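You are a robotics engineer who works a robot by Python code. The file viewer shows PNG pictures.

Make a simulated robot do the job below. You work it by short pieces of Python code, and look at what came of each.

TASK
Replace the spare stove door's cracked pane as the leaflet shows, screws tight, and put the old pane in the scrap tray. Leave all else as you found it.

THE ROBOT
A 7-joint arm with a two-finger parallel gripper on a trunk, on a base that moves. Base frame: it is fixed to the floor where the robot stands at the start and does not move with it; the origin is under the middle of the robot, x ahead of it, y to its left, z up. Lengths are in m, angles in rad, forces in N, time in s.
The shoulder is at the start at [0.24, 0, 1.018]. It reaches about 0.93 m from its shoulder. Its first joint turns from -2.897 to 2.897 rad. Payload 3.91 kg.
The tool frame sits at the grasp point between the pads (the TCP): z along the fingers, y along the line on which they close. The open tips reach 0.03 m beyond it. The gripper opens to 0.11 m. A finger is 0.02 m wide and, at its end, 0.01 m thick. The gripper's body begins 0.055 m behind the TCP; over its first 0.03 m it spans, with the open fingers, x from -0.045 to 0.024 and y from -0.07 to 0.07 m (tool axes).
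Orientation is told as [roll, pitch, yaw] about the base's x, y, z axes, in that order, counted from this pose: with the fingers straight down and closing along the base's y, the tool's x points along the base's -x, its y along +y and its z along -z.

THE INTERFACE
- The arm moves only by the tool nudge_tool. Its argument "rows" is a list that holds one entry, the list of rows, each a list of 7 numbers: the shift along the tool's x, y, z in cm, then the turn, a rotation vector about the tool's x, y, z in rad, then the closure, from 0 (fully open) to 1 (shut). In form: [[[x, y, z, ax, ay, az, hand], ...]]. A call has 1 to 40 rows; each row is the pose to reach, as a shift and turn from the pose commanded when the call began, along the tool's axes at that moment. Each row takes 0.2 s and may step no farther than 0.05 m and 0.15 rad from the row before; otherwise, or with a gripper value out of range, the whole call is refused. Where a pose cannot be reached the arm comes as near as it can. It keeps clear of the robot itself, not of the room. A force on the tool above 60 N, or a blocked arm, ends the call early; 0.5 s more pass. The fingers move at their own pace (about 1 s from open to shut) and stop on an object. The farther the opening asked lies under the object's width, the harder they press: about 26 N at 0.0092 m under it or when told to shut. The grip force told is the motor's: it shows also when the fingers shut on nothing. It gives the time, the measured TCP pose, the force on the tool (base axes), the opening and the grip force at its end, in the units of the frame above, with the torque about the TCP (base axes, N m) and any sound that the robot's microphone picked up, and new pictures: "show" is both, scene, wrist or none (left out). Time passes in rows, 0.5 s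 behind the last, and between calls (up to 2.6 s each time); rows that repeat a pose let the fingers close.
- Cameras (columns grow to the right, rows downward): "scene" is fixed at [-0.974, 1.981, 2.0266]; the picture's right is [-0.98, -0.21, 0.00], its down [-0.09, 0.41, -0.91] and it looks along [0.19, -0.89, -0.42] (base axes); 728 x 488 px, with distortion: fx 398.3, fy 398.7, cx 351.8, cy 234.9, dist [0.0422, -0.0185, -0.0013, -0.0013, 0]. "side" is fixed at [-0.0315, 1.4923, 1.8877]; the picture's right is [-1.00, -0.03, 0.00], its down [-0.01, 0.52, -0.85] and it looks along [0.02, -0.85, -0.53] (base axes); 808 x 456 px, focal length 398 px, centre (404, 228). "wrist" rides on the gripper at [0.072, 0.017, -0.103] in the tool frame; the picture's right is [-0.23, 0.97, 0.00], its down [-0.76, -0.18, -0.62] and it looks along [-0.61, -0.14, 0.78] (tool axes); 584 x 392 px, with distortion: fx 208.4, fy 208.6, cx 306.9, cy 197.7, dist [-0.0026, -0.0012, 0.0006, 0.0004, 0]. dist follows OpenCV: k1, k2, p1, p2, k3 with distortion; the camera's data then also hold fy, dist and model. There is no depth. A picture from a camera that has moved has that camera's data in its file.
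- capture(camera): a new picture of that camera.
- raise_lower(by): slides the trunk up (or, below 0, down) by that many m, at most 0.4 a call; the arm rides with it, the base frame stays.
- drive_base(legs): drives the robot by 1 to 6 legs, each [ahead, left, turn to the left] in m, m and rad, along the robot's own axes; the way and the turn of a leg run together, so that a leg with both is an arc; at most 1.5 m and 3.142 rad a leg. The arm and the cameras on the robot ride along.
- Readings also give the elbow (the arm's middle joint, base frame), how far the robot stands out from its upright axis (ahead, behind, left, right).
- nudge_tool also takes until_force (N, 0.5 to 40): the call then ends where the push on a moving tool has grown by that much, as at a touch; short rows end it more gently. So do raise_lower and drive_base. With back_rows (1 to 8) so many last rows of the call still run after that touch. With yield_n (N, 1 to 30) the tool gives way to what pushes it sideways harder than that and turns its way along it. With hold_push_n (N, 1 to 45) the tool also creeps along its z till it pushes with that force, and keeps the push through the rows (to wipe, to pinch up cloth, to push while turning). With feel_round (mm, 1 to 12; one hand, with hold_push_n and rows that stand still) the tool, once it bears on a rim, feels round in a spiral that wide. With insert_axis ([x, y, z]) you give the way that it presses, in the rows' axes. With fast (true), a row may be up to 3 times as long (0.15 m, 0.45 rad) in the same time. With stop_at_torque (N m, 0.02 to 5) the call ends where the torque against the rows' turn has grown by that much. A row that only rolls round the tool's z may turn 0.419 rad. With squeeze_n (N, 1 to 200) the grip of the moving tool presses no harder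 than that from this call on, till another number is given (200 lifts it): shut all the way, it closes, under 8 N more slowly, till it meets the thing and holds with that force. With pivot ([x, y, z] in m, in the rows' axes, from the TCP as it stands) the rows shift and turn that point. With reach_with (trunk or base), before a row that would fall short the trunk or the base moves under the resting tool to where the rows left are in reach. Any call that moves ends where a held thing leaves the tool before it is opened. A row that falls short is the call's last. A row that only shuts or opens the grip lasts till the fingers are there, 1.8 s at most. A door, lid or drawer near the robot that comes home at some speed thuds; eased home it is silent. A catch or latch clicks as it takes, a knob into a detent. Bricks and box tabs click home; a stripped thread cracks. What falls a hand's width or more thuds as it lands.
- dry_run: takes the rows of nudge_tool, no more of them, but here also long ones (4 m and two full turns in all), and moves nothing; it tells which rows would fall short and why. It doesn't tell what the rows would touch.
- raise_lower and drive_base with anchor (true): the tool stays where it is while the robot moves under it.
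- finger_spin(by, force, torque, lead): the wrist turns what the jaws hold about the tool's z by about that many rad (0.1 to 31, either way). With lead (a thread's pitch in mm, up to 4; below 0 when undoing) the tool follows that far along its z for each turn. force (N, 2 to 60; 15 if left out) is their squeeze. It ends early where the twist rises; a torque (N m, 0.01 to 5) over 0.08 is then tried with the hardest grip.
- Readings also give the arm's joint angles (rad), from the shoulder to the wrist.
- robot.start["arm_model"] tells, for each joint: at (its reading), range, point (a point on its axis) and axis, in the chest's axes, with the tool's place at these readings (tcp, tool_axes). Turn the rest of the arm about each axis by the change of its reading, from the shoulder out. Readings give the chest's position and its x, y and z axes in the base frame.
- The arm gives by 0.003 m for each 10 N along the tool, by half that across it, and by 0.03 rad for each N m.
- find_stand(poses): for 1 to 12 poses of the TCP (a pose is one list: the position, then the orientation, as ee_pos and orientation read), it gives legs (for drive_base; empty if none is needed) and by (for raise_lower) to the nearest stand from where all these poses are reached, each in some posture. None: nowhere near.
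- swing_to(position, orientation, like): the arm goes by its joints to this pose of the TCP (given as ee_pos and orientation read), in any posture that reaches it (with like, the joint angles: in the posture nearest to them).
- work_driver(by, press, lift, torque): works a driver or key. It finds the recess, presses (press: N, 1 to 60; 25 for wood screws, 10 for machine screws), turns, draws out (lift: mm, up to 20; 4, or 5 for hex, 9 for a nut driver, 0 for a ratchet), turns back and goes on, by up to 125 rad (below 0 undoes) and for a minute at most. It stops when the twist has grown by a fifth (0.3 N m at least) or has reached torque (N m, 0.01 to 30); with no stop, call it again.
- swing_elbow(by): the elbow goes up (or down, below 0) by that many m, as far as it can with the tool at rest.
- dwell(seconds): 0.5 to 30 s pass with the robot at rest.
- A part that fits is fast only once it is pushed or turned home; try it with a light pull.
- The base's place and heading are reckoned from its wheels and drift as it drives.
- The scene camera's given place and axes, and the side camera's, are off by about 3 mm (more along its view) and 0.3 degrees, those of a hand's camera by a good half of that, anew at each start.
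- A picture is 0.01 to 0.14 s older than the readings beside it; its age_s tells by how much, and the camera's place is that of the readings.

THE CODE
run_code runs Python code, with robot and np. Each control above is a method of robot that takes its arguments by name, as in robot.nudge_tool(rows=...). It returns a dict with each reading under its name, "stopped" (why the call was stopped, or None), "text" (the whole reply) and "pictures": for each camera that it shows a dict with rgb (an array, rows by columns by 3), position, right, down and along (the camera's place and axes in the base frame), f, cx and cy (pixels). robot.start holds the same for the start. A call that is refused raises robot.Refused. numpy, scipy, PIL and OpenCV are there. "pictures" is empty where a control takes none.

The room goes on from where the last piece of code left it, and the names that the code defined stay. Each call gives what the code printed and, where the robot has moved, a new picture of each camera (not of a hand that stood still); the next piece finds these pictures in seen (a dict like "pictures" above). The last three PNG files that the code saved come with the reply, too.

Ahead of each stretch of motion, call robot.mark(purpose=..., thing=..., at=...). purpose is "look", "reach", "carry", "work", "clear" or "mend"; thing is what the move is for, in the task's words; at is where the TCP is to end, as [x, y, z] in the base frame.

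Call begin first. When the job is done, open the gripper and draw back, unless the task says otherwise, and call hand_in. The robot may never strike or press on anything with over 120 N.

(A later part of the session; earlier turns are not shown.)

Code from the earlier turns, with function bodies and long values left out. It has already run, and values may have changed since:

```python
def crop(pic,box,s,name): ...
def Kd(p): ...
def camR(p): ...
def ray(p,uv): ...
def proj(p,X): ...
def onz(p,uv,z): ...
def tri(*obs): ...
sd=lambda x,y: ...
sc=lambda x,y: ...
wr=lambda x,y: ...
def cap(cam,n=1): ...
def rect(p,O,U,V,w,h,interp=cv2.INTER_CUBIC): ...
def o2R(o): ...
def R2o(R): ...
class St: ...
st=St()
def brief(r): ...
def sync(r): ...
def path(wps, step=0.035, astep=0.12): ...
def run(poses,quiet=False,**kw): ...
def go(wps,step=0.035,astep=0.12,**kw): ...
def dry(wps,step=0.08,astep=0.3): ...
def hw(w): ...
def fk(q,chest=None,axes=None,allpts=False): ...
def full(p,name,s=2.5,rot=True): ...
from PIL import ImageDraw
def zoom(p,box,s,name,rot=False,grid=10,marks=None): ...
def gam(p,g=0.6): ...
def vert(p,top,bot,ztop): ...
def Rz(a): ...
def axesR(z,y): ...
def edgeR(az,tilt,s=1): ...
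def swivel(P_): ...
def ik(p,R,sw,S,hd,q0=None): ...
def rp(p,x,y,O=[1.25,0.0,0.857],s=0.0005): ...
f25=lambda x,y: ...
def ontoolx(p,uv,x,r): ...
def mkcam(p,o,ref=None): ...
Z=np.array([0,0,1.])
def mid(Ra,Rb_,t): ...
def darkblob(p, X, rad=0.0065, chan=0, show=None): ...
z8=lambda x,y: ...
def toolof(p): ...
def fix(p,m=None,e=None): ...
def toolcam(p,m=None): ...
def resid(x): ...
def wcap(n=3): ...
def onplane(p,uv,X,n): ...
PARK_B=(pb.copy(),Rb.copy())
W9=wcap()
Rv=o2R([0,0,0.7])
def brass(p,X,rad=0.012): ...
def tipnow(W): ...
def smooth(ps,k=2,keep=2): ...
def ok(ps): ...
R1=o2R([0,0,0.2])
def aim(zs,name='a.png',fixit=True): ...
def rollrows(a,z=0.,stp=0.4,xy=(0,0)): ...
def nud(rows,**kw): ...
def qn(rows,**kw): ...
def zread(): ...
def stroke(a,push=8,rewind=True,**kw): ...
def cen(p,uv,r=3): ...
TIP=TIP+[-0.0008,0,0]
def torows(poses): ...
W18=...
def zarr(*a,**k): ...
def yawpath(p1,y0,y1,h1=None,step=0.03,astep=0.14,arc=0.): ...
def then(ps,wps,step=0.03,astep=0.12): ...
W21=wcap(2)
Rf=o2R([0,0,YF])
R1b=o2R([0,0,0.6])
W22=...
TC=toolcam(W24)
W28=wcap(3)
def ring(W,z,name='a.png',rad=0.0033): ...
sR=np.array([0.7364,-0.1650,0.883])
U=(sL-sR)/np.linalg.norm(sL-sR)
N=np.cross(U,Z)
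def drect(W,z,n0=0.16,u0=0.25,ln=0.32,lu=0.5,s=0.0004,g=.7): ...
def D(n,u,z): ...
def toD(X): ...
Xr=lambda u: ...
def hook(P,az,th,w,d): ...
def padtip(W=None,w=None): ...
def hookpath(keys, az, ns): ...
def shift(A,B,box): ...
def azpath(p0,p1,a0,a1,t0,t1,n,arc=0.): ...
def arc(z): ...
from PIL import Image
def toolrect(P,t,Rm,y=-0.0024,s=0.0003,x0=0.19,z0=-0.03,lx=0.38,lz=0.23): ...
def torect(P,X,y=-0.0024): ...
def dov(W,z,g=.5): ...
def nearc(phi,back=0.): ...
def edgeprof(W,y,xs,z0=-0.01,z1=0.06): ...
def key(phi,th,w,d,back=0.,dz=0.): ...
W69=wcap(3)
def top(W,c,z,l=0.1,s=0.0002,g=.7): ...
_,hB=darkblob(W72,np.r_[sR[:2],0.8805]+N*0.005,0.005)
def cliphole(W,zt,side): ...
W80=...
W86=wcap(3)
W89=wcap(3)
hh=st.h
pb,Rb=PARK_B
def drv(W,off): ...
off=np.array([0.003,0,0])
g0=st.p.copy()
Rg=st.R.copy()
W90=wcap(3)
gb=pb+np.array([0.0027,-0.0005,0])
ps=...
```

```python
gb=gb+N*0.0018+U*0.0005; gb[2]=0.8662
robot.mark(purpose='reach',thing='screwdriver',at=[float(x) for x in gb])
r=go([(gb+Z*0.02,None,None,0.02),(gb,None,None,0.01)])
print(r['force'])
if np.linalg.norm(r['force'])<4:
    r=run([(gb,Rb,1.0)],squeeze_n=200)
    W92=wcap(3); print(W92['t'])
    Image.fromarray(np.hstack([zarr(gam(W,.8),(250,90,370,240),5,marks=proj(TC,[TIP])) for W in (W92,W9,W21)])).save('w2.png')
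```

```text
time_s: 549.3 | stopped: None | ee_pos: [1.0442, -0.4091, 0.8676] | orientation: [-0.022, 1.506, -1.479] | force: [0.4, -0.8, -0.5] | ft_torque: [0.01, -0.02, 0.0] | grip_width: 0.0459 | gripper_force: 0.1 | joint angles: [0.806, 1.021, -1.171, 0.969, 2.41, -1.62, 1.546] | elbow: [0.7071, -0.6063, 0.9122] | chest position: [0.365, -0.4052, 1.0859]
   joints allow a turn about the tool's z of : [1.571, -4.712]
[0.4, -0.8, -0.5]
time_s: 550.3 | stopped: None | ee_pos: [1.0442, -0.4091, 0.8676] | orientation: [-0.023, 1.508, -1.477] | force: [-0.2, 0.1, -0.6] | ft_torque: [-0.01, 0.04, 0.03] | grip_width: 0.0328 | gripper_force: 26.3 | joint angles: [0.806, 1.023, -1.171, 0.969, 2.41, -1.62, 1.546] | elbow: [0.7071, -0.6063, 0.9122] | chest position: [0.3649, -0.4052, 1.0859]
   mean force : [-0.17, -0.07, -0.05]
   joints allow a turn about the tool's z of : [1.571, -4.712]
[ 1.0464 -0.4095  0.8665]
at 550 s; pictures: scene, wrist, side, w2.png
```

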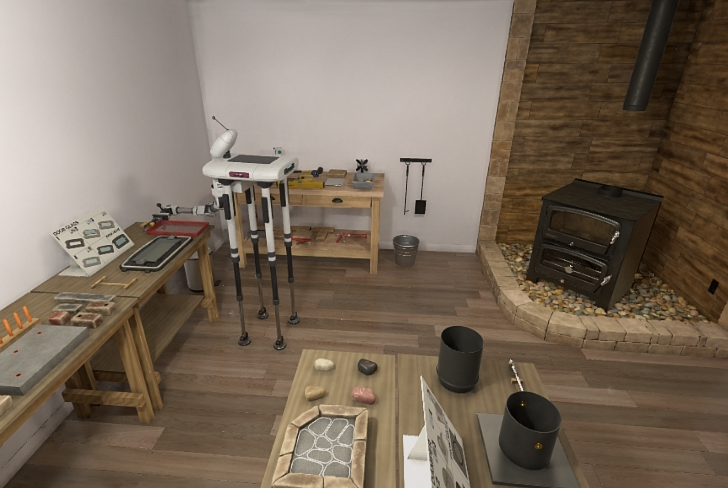

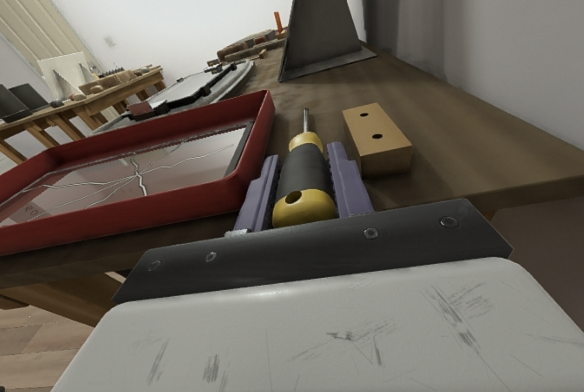

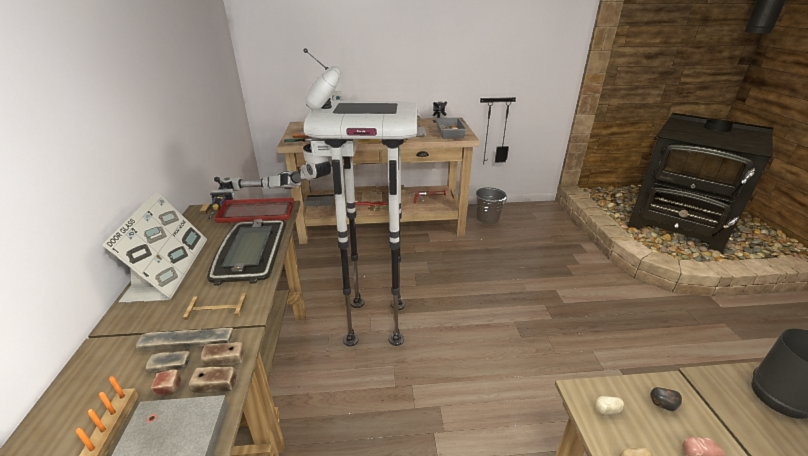

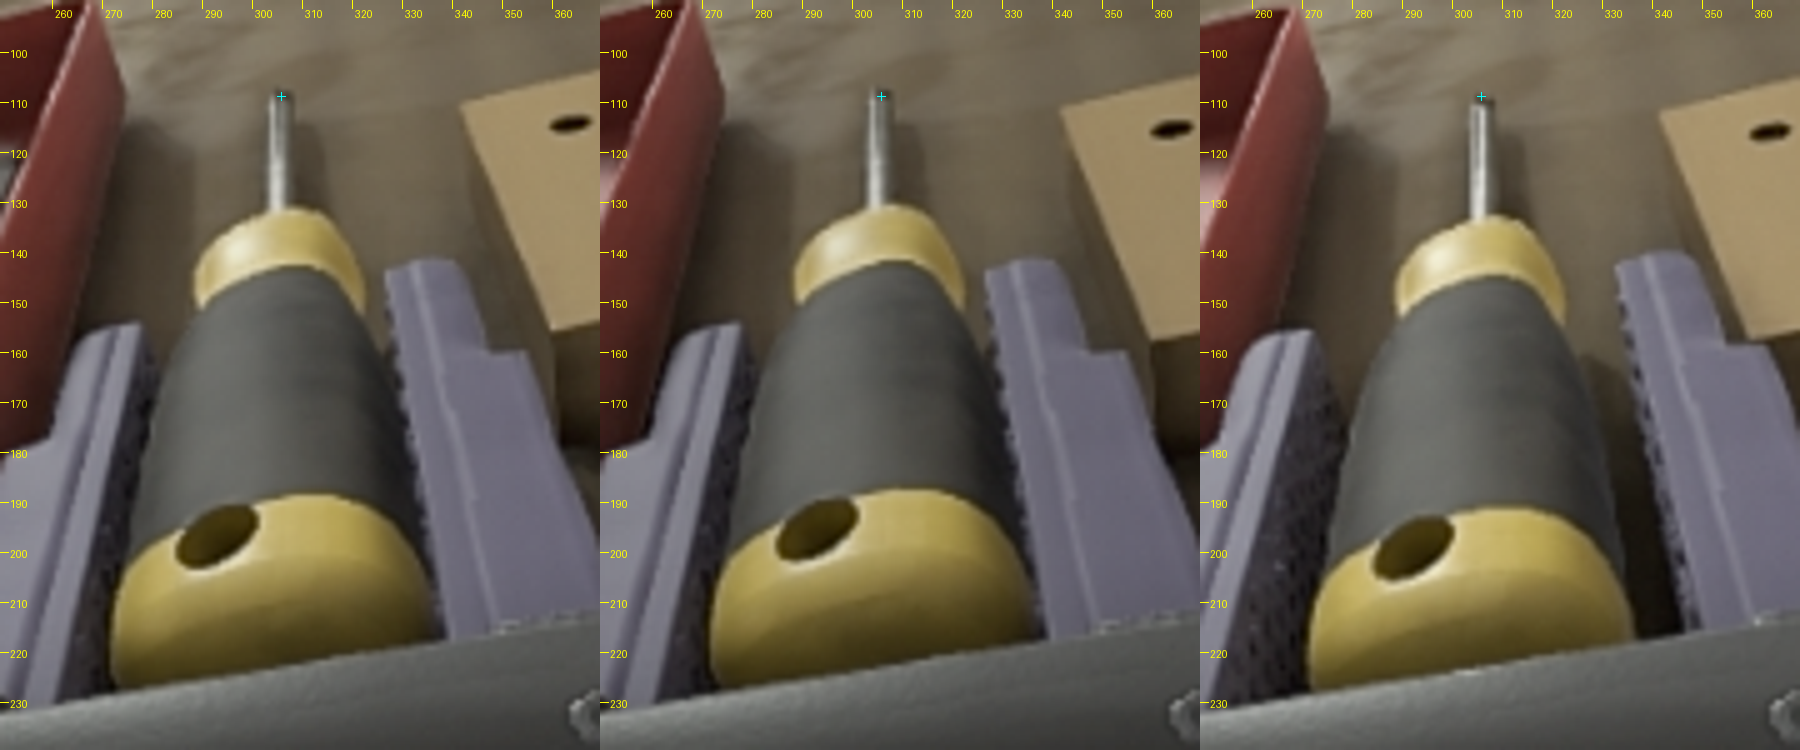

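```python
GB=gb.copy()
nL=np.array([0.6955,0.1918,0.899]); nR=np.array([0.7400,-0.1655,0.899])
yL=3.85-np.pi/2
pL=nL-o2R([0,0,yL])@TIP
va=np.array([0.80,-0.17,1.115])
ps=path([(gb+Z*0.02,Rb,None,0.01),(gb+Z*0.06,Rb,None,0.02),((gb+Z*0.06+va)/2+Z*0.04,mid(Rb,R1b,0.5),None),(va,R1b,None)],0.03,0.13)
s=(st.p,st.R,st.h); st.p,st.R,st.h=ps[-1]
ps+=yawpath(pL+Z*0.03,0.6,yL,step=0.032); st.p,st.R,st.h=s
ps=smooth(then(ps,[(pL,None,None,0.012)]),2,2)
print(len(ps)); print(np.round([toD(p+R@TIP) for p,R,h in ps[::3]],3))
if ok(ps) and len(ps)<=40:
    robot.mark(purpose='carry',thing='screwdriver',at=[float(x) for x in pL])
    r=run(ps)
    dl=aim(0.892)
    Image.fromarray(np.hstack([zarr(gam(W,.8),(250,80,370,230),5,marks=proj(TC,[TIP])) for W in (wcap(2),W18,W92)])).save('w2.png')
```

```text
39
[[ 0.279 -0.297  0.864]
 [ 0.275 -0.292  0.911]
 [ 0.214 -0.264  0.929]
 [ 0.158 -0.241  0.939]
 [ 0.115 -0.228  0.948]
 [ 0.085 -0.219  0.945]
 [ 0.068 -0.212  0.939]
 [ 0.063 -0.201  0.943]
 [ 0.06  -0.159  0.95 ]
 [ 0.044 -0.067  0.944]
 [ 0.029  0.026  0.939]
 [ 0.013  0.118  0.933]
 [ 0.004  0.177  0.918]]
every row is in reach
time_s: 558.5 | stopped: None | ee_pos: [0.6988, 0.1909, 1.0627] | orientation: [-0.001, -0.002, 2.28] | force: [0.1, -1.2, -0.7] | ft_torque: [0.0, -0.01, 0.0] | grip_width: 0.0328 | gripper_force: 25.5 | joint angles: [-0.67, 1.812, -1.433, 1.007, 1.707, -1.812, -0.56] | elbow: [0.7188, -0.1596, 1.177] | chest position: [0.366, -0.4051, 1.0856]
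   joints allow a turn about the tool's z of : [3.665, -2.443]
head [0.697  0.1902 0.892 ] dia 0.010778319637799702 off [-0.0006 -0.0015  0.    ] tip [0.6976 0.1917 0.899 ]
at 559 s; pictures: scene, wrist, side, a.png, w2.png
```

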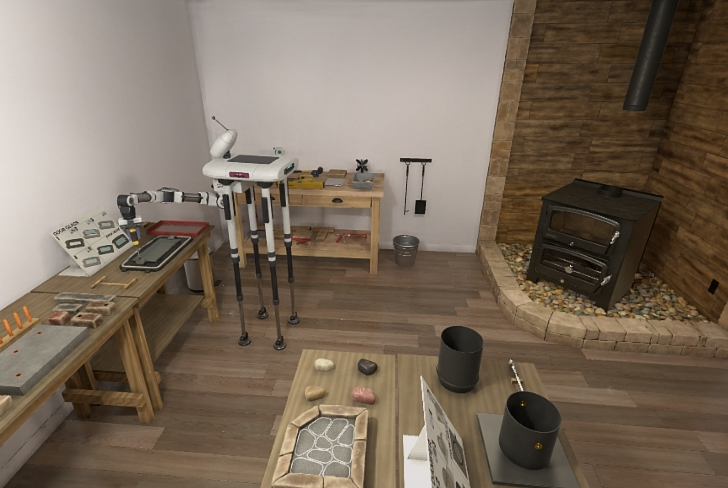

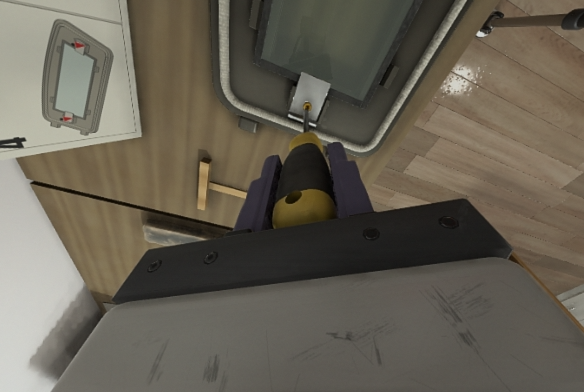

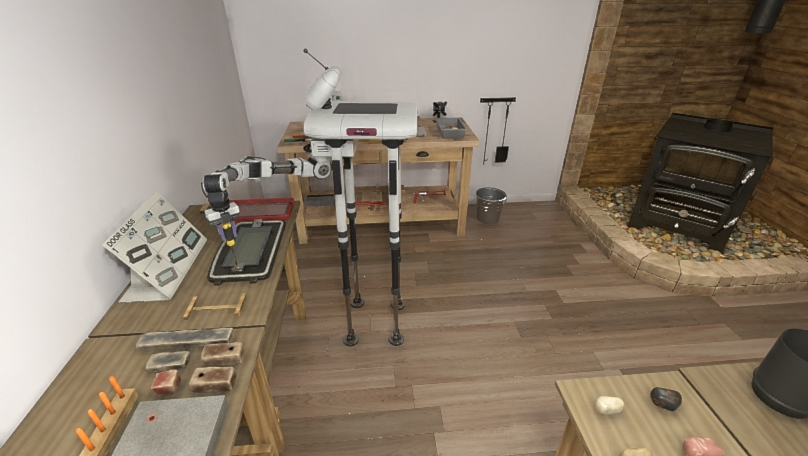

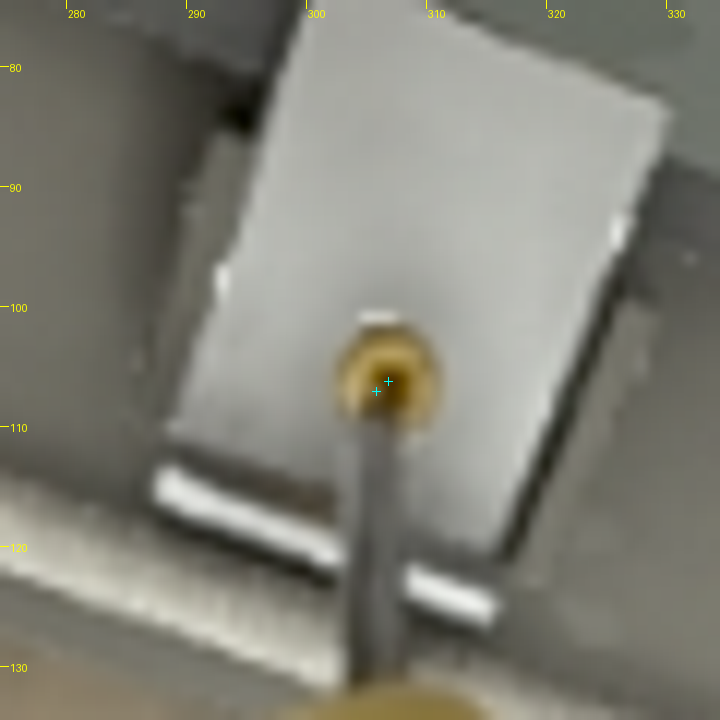

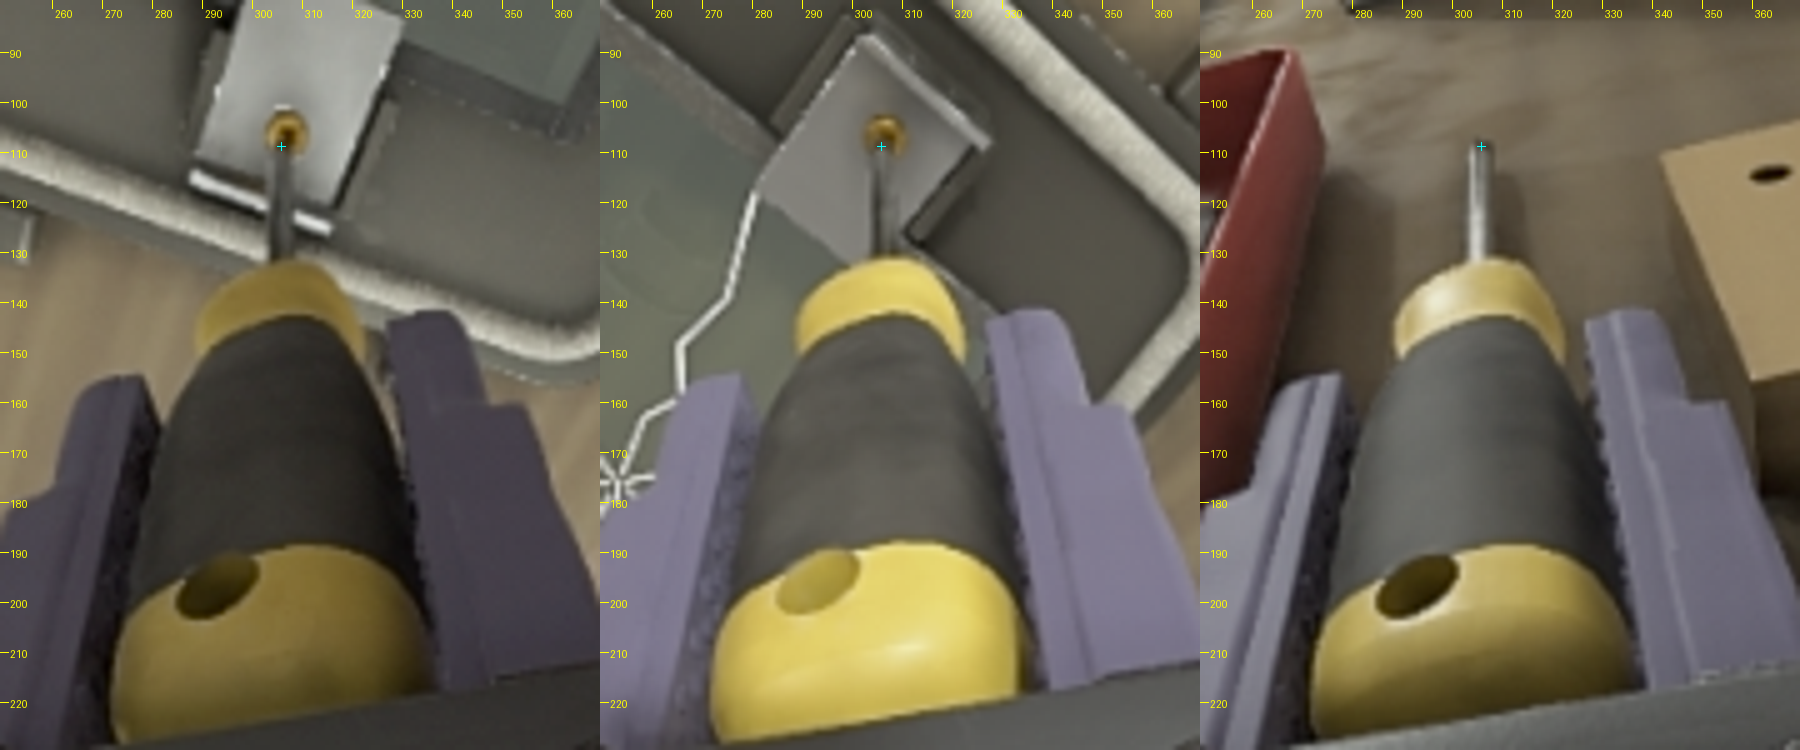

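```python
g=st.p+np.array([-0.0007,-0.0014,0])
robot.mark(purpose='work',thing='left screw',at=[float(g[0]),float(g[1]),1.048])
r=run([(g-Z*0.003,st.R,1.0)]+[(g-Z*z,st.R,1.0) for z in (0.005,0.007,0.009,0.011,0.0125)],until_force=4)
print(zread()); dl=aim(0.892)
```

```text
time_s: 560.5 | stopped: stopped in row 6: the force on the tool changed by as much as was asked; the commanded pose now lies on the row's line, as far along as the tool got | ee_pos: [0.6957, 0.1908, 1.0531] | orientation: [0.0, -0.006, 2.279] | force: [-0.9, -0.5, 0.5] | ft_torque: [0.0, 0.04, -0.04] | grip_width: 0.0328 | gripper_force: 25.9 | joint angles: [-0.658, 1.796, -1.429, 1.035, 1.7, -1.799, -0.546] | elbow: [0.7193, -0.1603, 1.1685] | chest position: [0.3659, -0.4052, 1.0856]
   joints allow a turn about the tool's z of : [3.491, -2.443]
   stopped in row 6 : the force on the tool changed by as much as was asked; the commanded pose now lies on the row's line, as far along as the tool got
[1.0531 1.0523 1.0554]
head [0.6955 0.1902 0.892 ] dia 0.010362110476927247 off [ 0.0011 -0.0014  0.    ] tip [0.6944 0.1916 0.8893]
at 560 s; pictures: scene, wrist, side, a.png
```

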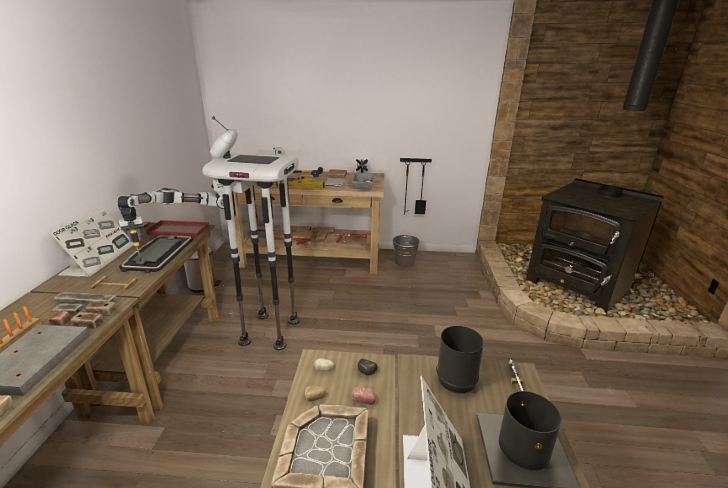

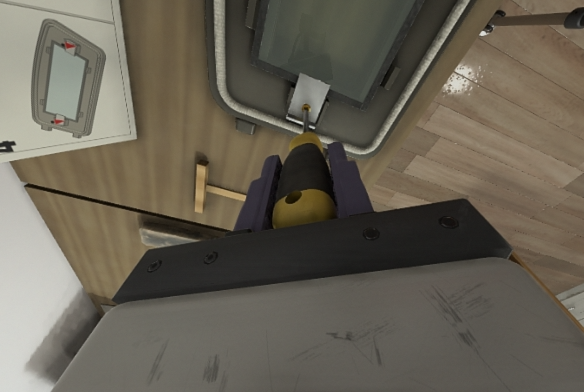

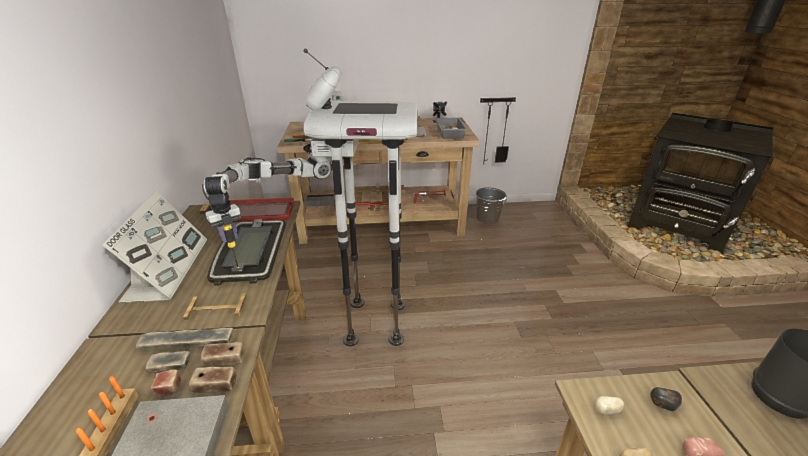

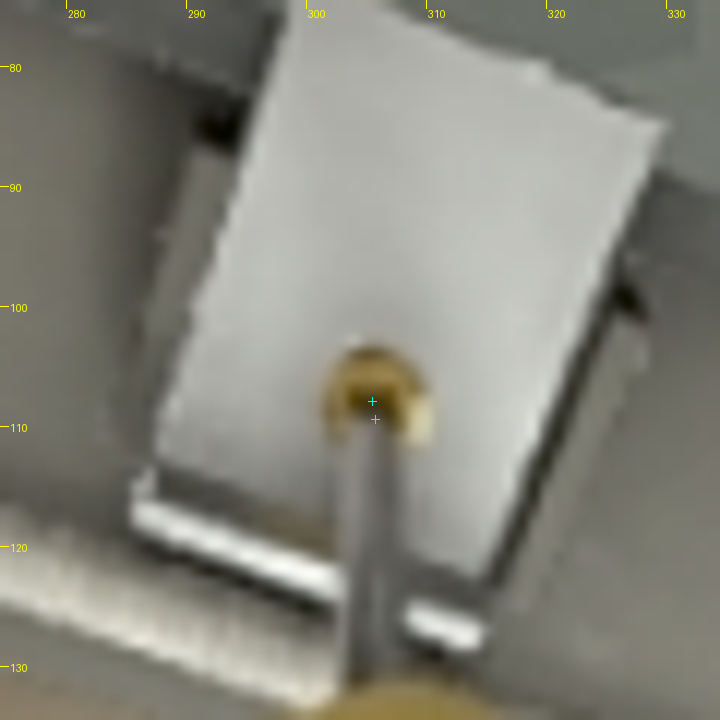

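```python
r=stroke(3.14,8,False,stop_at_torque=0.25)
dl=aim(0.8915,'a.png')
if not r['stopped']:
    r=stroke(4.712,8,True,stop_at_torque=0.25)
    dl=aim(0.891,'b.png'); print(r['text'])
```

```text
z [1.0522 1.0511 1.0537] 1.0523 F [2.7, 1.4, 6.1] T [0.24, -0.25, -0.02] tip [0.6973 0.1929] q7 2.602
head [0.6964 0.1943 0.8915] dia 0.012075841166409857 off [-0.0009  0.0014  0.    ] tip [0.6973 0.1929 0.8881]
z [1.0509 1.0509 1.0527] 1.0515 F [1.2, 0.8, 7.1] T [0.24, -0.33, 0.02] tip [0.6964 0.1923] q7 2.59
head [0.6961 0.1934 0.891 ] dia 0.011830518029233223 off [-0.0004  0.0011  0.    ] tip [0.6964 0.1923 0.8879]
time_s: 571.7
ee_pos: [0.6927, 0.1904, 1.0509]
orientation: [0.016, 0.002, -0.866]
force: [1.2, 0.8, 7.1]
mean force: [1.67, 0.97, 6.68]
ft_torque: [0.24, -0.33, 0.02]
grip_width: 0.0328
gripper_force: 26.1
joint angles: [-0.74, 1.571, -1.03, 1.052, 1.269, -2.026, 2.59]
elbow: [0.7085, -0.1383, 1.1023]
joints allow a turn about the tool's z of: [0.349, -5.585]
trunk travel left (down, up): [-0.6, 0.082]
robot x, y, heading: [0.2262, -0.4029, 0.004]
stands out: [0.559, 0.34, 0.686, 0.34]
chest position: [0.3657, -0.4056, 1.0856]
chest axes: [[1.0, 0.0068, 0.0003], [-0.0068, 1.0, 0.0004], [-0.0003, -0.0004, 1.0]]
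at 572 s; pictures: scene, wrist, side, a.png, b.png
```

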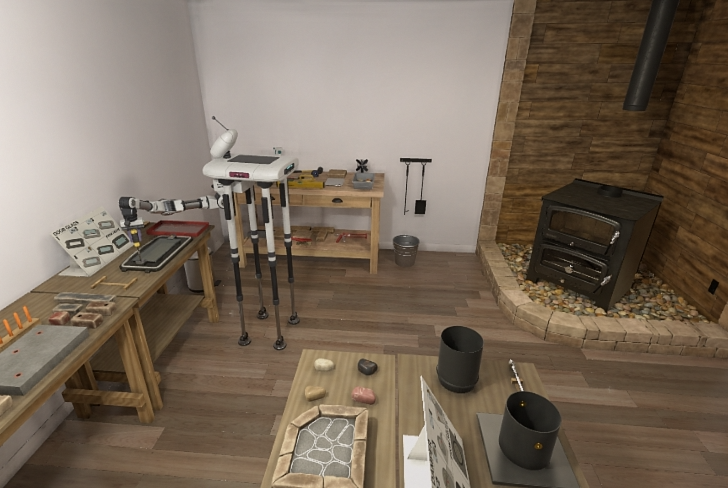

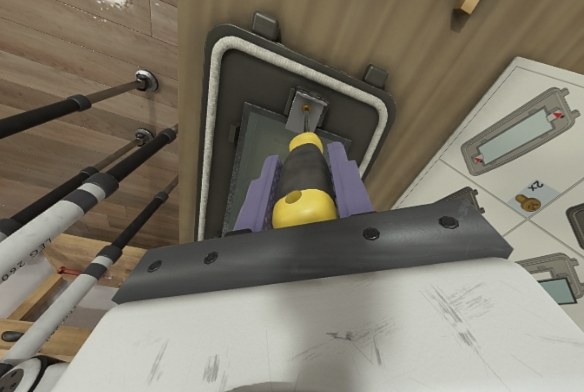

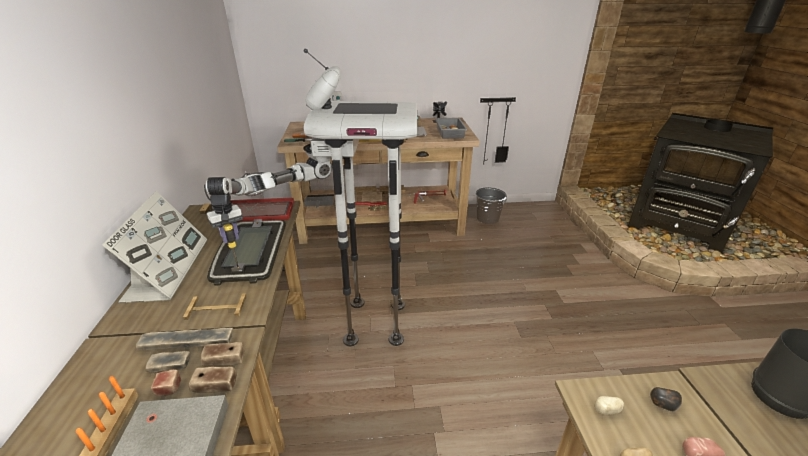

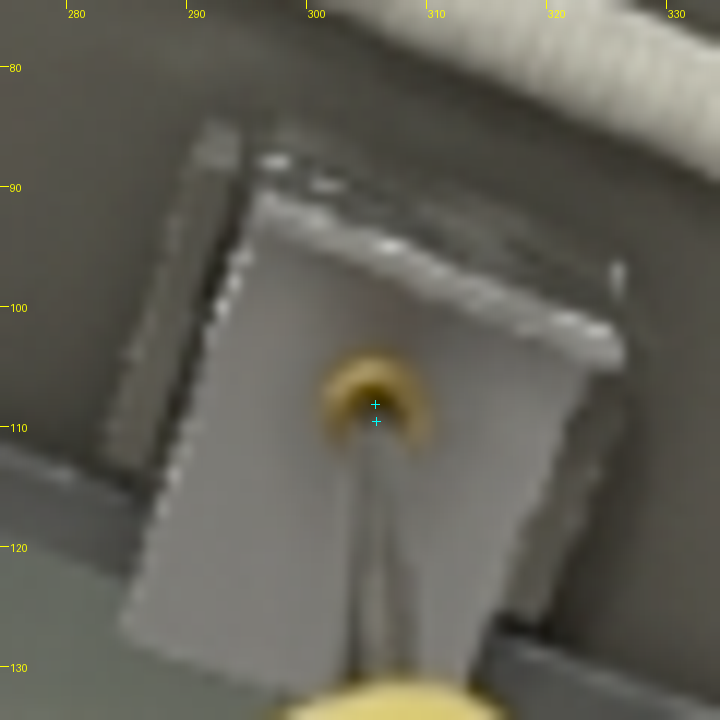

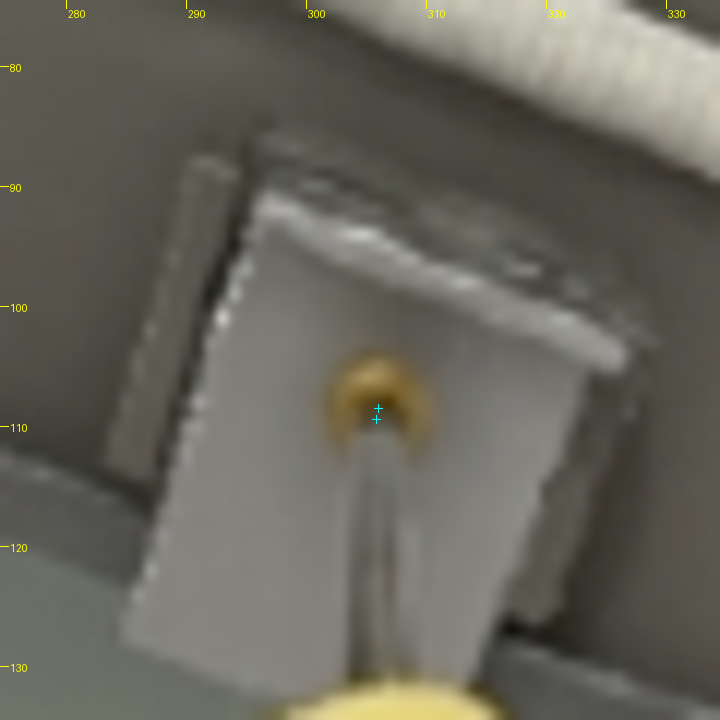

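```python
def stroke2(a,back=None,dxy=(0,0),stp=0.3,push=8,tq=0.25):
    back=a if back is None else back
    v=st.R.T@np.array([dxy[0],dxy[1],0])*100; x,y=float(v[0]),float(v[1])
    if back:
        r=qn([[x/2,y/2,-0.45,0,0,0,1.],[x,y,-0.9,0,0,0,1.]]+rollrows(-back,-0.9,xy=(x,y))+[[x,y,-0.55,0,0,-back,1.],[x,y,-0.2,0,0,-back,1.]])
        if r['stopped']: return r
    q0=st.last['joint angles'][6]
    r=qn([[0,0,0,0,0,0,1.]]*2+rollrows(a,0,stp)+[[0,0,0,0,0,a,1.]]*2,hold_push_n=push,stop_at_torque=tq)
    z=zread(); print('z',z,round(z.mean(),4),'F',r.get('mean force',r['force']),'T',r['ft_torque'],'o',r['orientation'],'turned',round(r['joint angles'][6]-q0,2)); return r
r=stroke2(4.712,dxy=(0.0013,0.0008))
if not r['stopped']: r=stroke2(4.712)
dl=aim(0.8895,'b.png')
```

```text
z [1.0498 1.0507 1.0502] 1.0502 F [0.46, 0.67, 7.34] T [-0.02, -0.11, -0.03] o [0.004, 0.002, -0.863] turned 4.7
z [1.0492 1.0498 1.0492] 1.0494 F [0.38, -0.56, 7.06] T [0.07, -0.15, 0.03] o [0.006, 0.001, -0.86] turned 4.7
head [0.6955 0.193  0.8895] dia 0.011812261705705098 off [-0.0002  0.0009  0.    ] tip [0.6958 0.1921 0.8868]
at 587 s; pictures: scene, wrist, side, b.png
```

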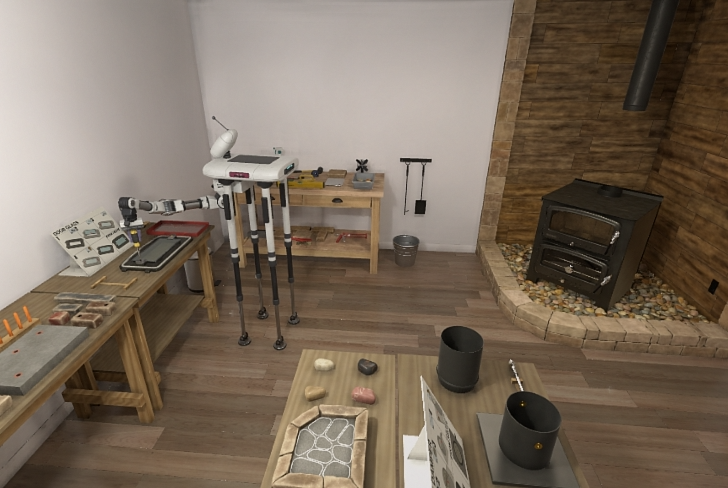

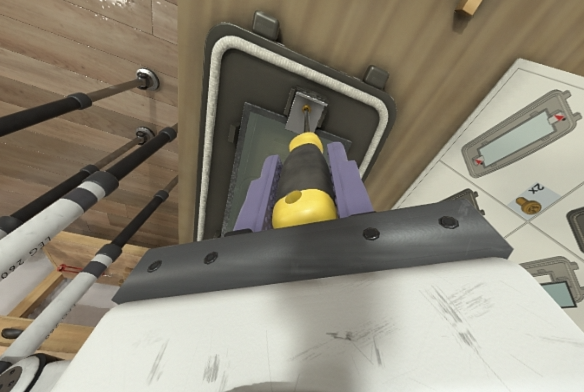

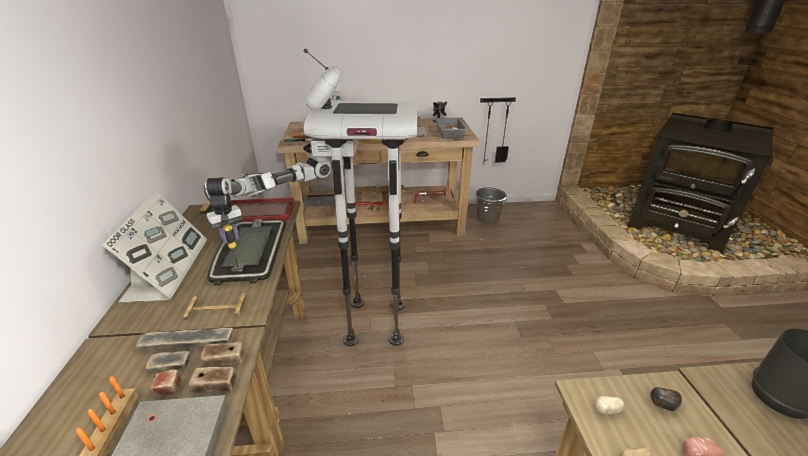

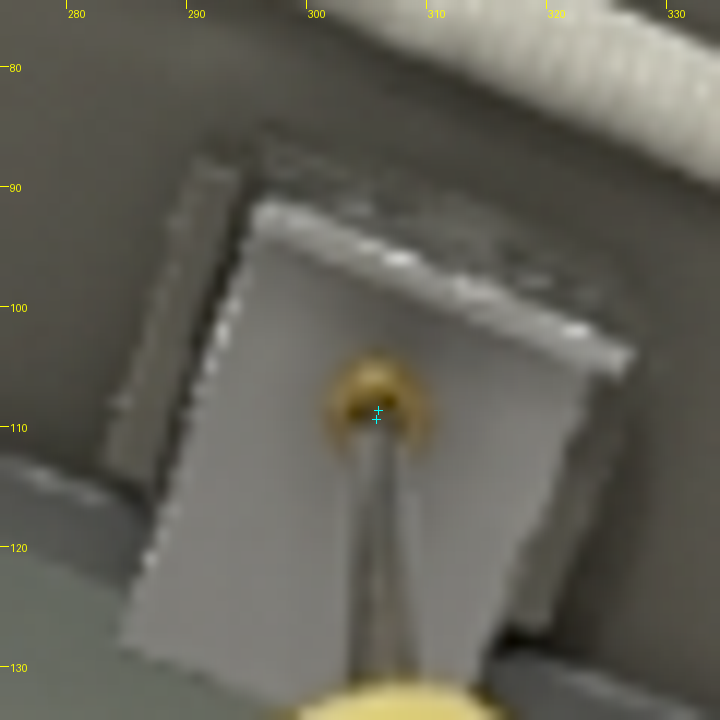

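```python
for i in range(2):
    r=stroke2(4.712,stp=0.15,push=10,tq=0.2)
    if r['stopped']: break
dl=aim(0.888,'b.png')
```

```text
z [1.0482 1.0491 1.05  ] 1.0491 F [0.38, 0.02, 8.52] T [-0.03, -0.05, -0.03] o [0.001, 0.002, -0.857] turned 4.69
time_s: 608.8
ee_pos: [0.6953, 0.1926, 1.0474]
orientation: [0.001, 0.0, -0.825]
force: [0.2, -0.4, -0.2]
ft_torque: [0.0, -0.01, 0.02]
grip_width: 0.0329
gripper_force: 26.5
joint angles: [-0.75, 1.571, -1.025, 1.026, 1.265, -2.03, 2.538]
elbow: [0.7082, -0.138, 1.1007]
joints allow a turn about the tool's z of: [0.349, -5.411]
trunk travel left (down, up): [-0.6, 0.083]
robot x, y, heading: [0.2262, -0.4028, 0.004]
stands out: [0.558, 0.34, 0.688, 0.34]
chest position: [0.3657, -0.407, 1.0836]
chest axes: [[1.0, 0.0068, 0.0], [-0.0068, 1.0, 0.0], [0.0, 0.0, 1.0]]
stopped in row 35: the torque grew by the amount asked; the commanded pose is now the measured one
z [1.0474 1.0489 1.0489] 1.0484 F [0.2, -0.4, -0.2] T [0.0, -0.01, 0.02] o [0.001, 0.0, -0.825] turned 4.67
head [0.6951 0.1935 0.888 ] dia 0.011519525409419208 off [-0.0002  0.0005  0.    ] tip [0.6952 0.193  0.8859]
at 609 s; pictures: scene, wrist, side, b.png
```

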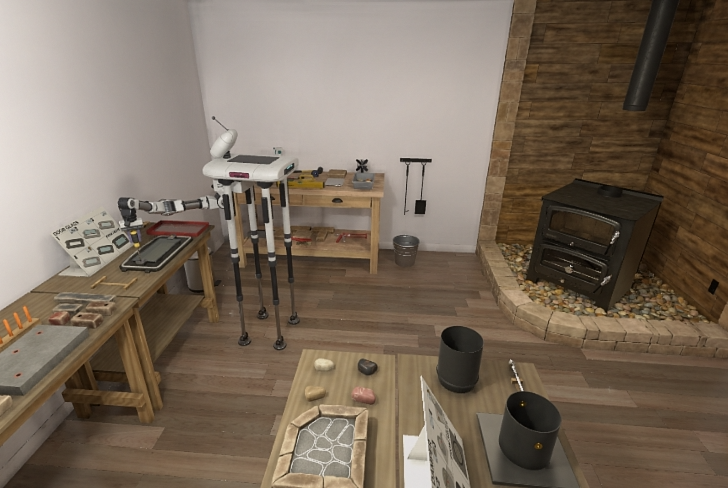

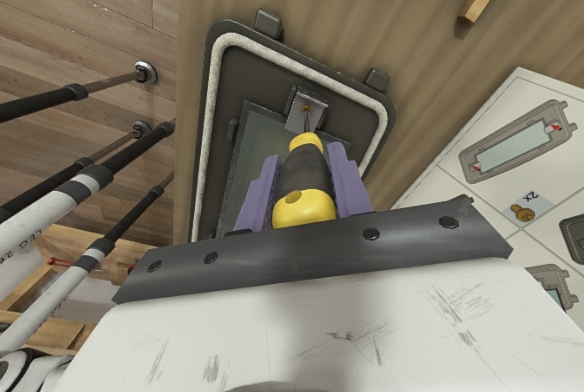

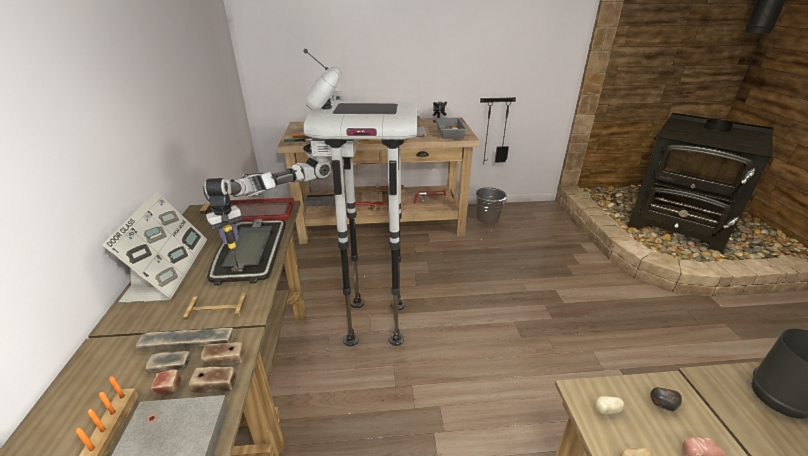

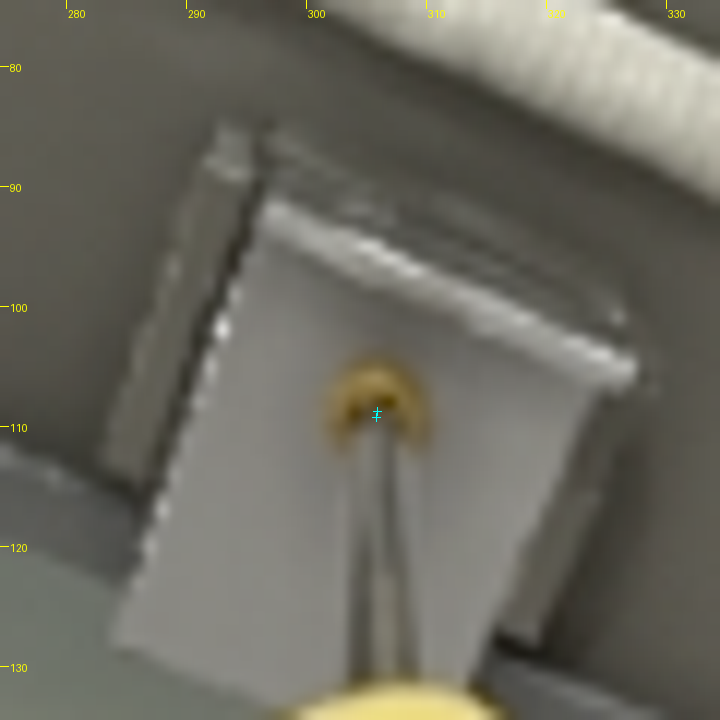

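```python
q0=st.last['orientation'][2]
r=qn([[0,0,0,0,0,0,1.]]*3+rollrows(0.24,0,0.04)+[[0,0,0,0,0,0.24,1.]],hold_push_n=14,stop_at_torque=0.55)
print(r['text'],q0-r['orientation'][2])
W93=wcap(3)
Image.fromarray(np.hstack([zarr(gam(W,.8),(250,80,370,230),5,marks=proj(TC,[TIP])) for W in (W93,W92)])).save('w2.png')
```

```text
time_s: 612.6
ee_pos: [0.6944, 0.194, 1.0485]
orientation: [0.004, -0.003, -1.056]
force: [0.7, -1.6, 13.0]
ft_torque: [-0.15, -0.06, 0.4]
grip_width: 0.0329
gripper_force: 25.8
joint angles: [-0.759, 1.567, -1.018, 1.018, 1.248, -2.035, 2.759]
elbow: [0.7028, -0.1354, 1.1011]
joints allow a turn about the tool's z of: [0.175, -5.76]
trunk travel left (down, up): [-0.6, 0.083]
robot x, y, heading: [0.2262, -0.4029, 0.004]
stands out: [0.556, 0.34, 0.695, 0.34]
chest position: [0.365, -0.4058, 1.0846]
chest axes: [[1.0, 0.0068, 0.0006], [-0.0068, 1.0, 0.0009], [-0.0006, -0.0009, 1.0]] 0.2310000000000001
at 613 s; pictures: scene, wrist, side, w2.png
```

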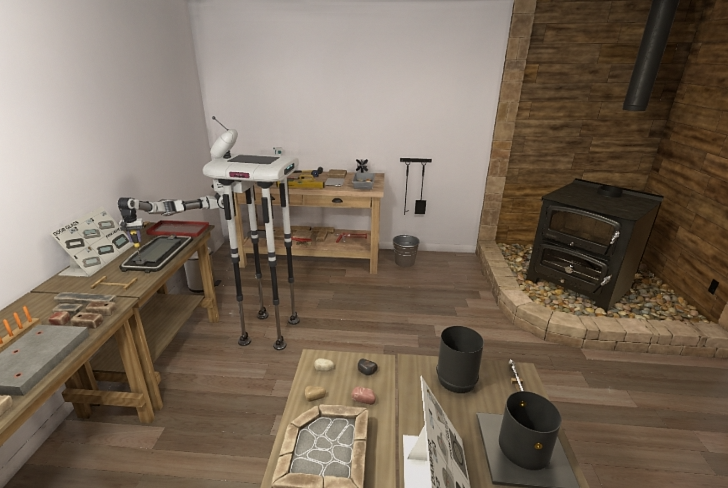

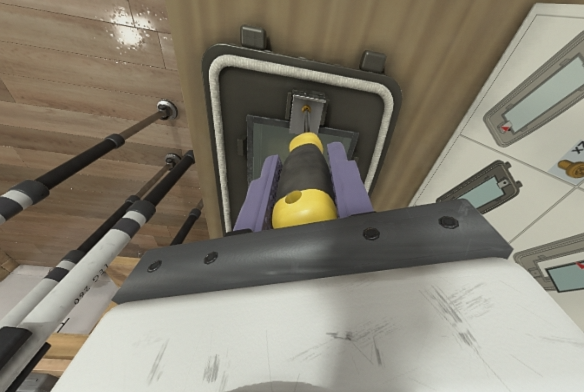

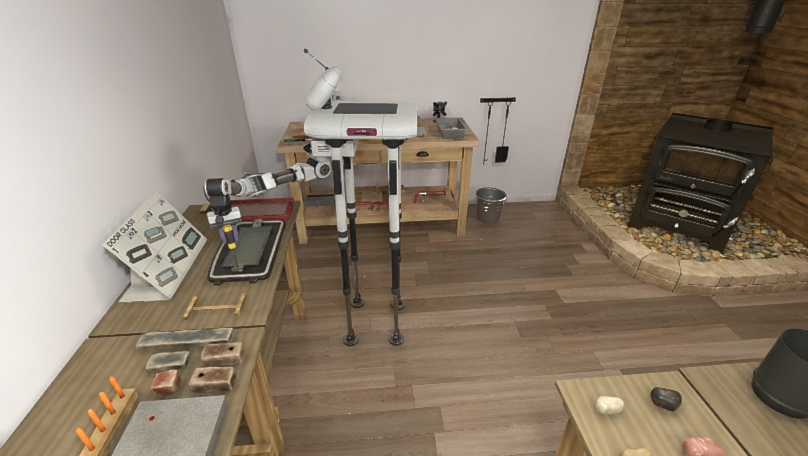

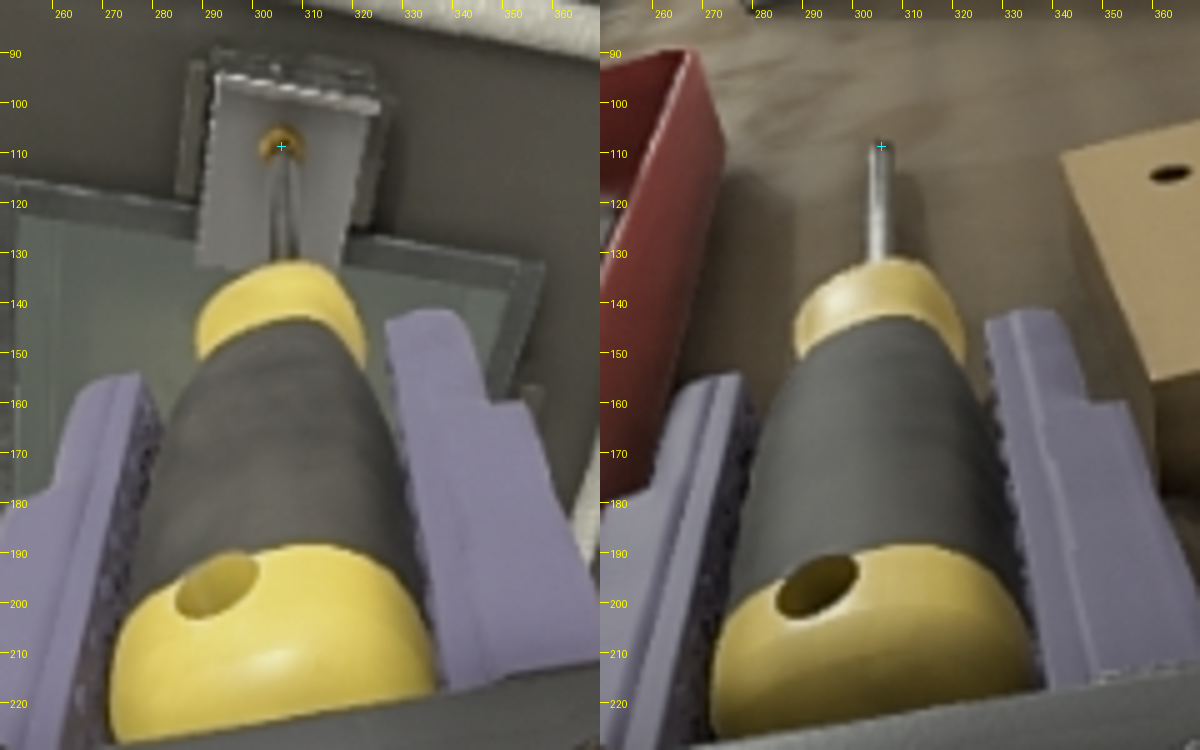

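```python
q0=st.last['orientation'][2]
rows=rollrows(0.2,0,0.04)+[[0,0,0,0,0,0.2,1.]]
print(robot.dry_run(rows=[rows])['text'])
r=qn(rows,hold_push_n=16,stop_at_torque=0.3)
print(r['text'],q0-r['orientation'][2])
W94=wcap(3)
Image.fromarray(np.hstack([zarr(gam(W,.8),(250,80,370,230),5,marks=proj(TC,[TIP])) for W in (W94,W93)])).save('w2.png')
```

```text
every row is in reach
time_s: 614.4
ee_pos: [0.6949, 0.1926, 1.0475]
orientation: [0.005, 0.004, -1.249]
force: [0.3, -0.3, 14.4]
ft_torque: [-0.06, -0.07, 0.46]
grip_width: 0.0329
gripper_force: 26.0
joint angles: [-0.752, 1.56, -1.011, 1.03, 1.244, -2.033, 2.957]
elbow: [0.7061, -0.1367, 1.1027]
joints allow a turn about the tool's z of: [0.0, -5.934]
trunk travel left (down, up): [-0.6, 0.083]
robot x, y, heading: [0.2262, -0.4029, 0.004]
stands out: [0.558, 0.34, 0.696, 0.34]
chest position: [0.3649, -0.4059, 1.0846]
chest axes: [[1.0, 0.0068, 0.0008], [-0.0068, 1.0, 0.001], [-0.0008, -0.001, 1.0]] 0.19300000000000006
at 614 s; pictures: scene, wrist, side, w2.png
```

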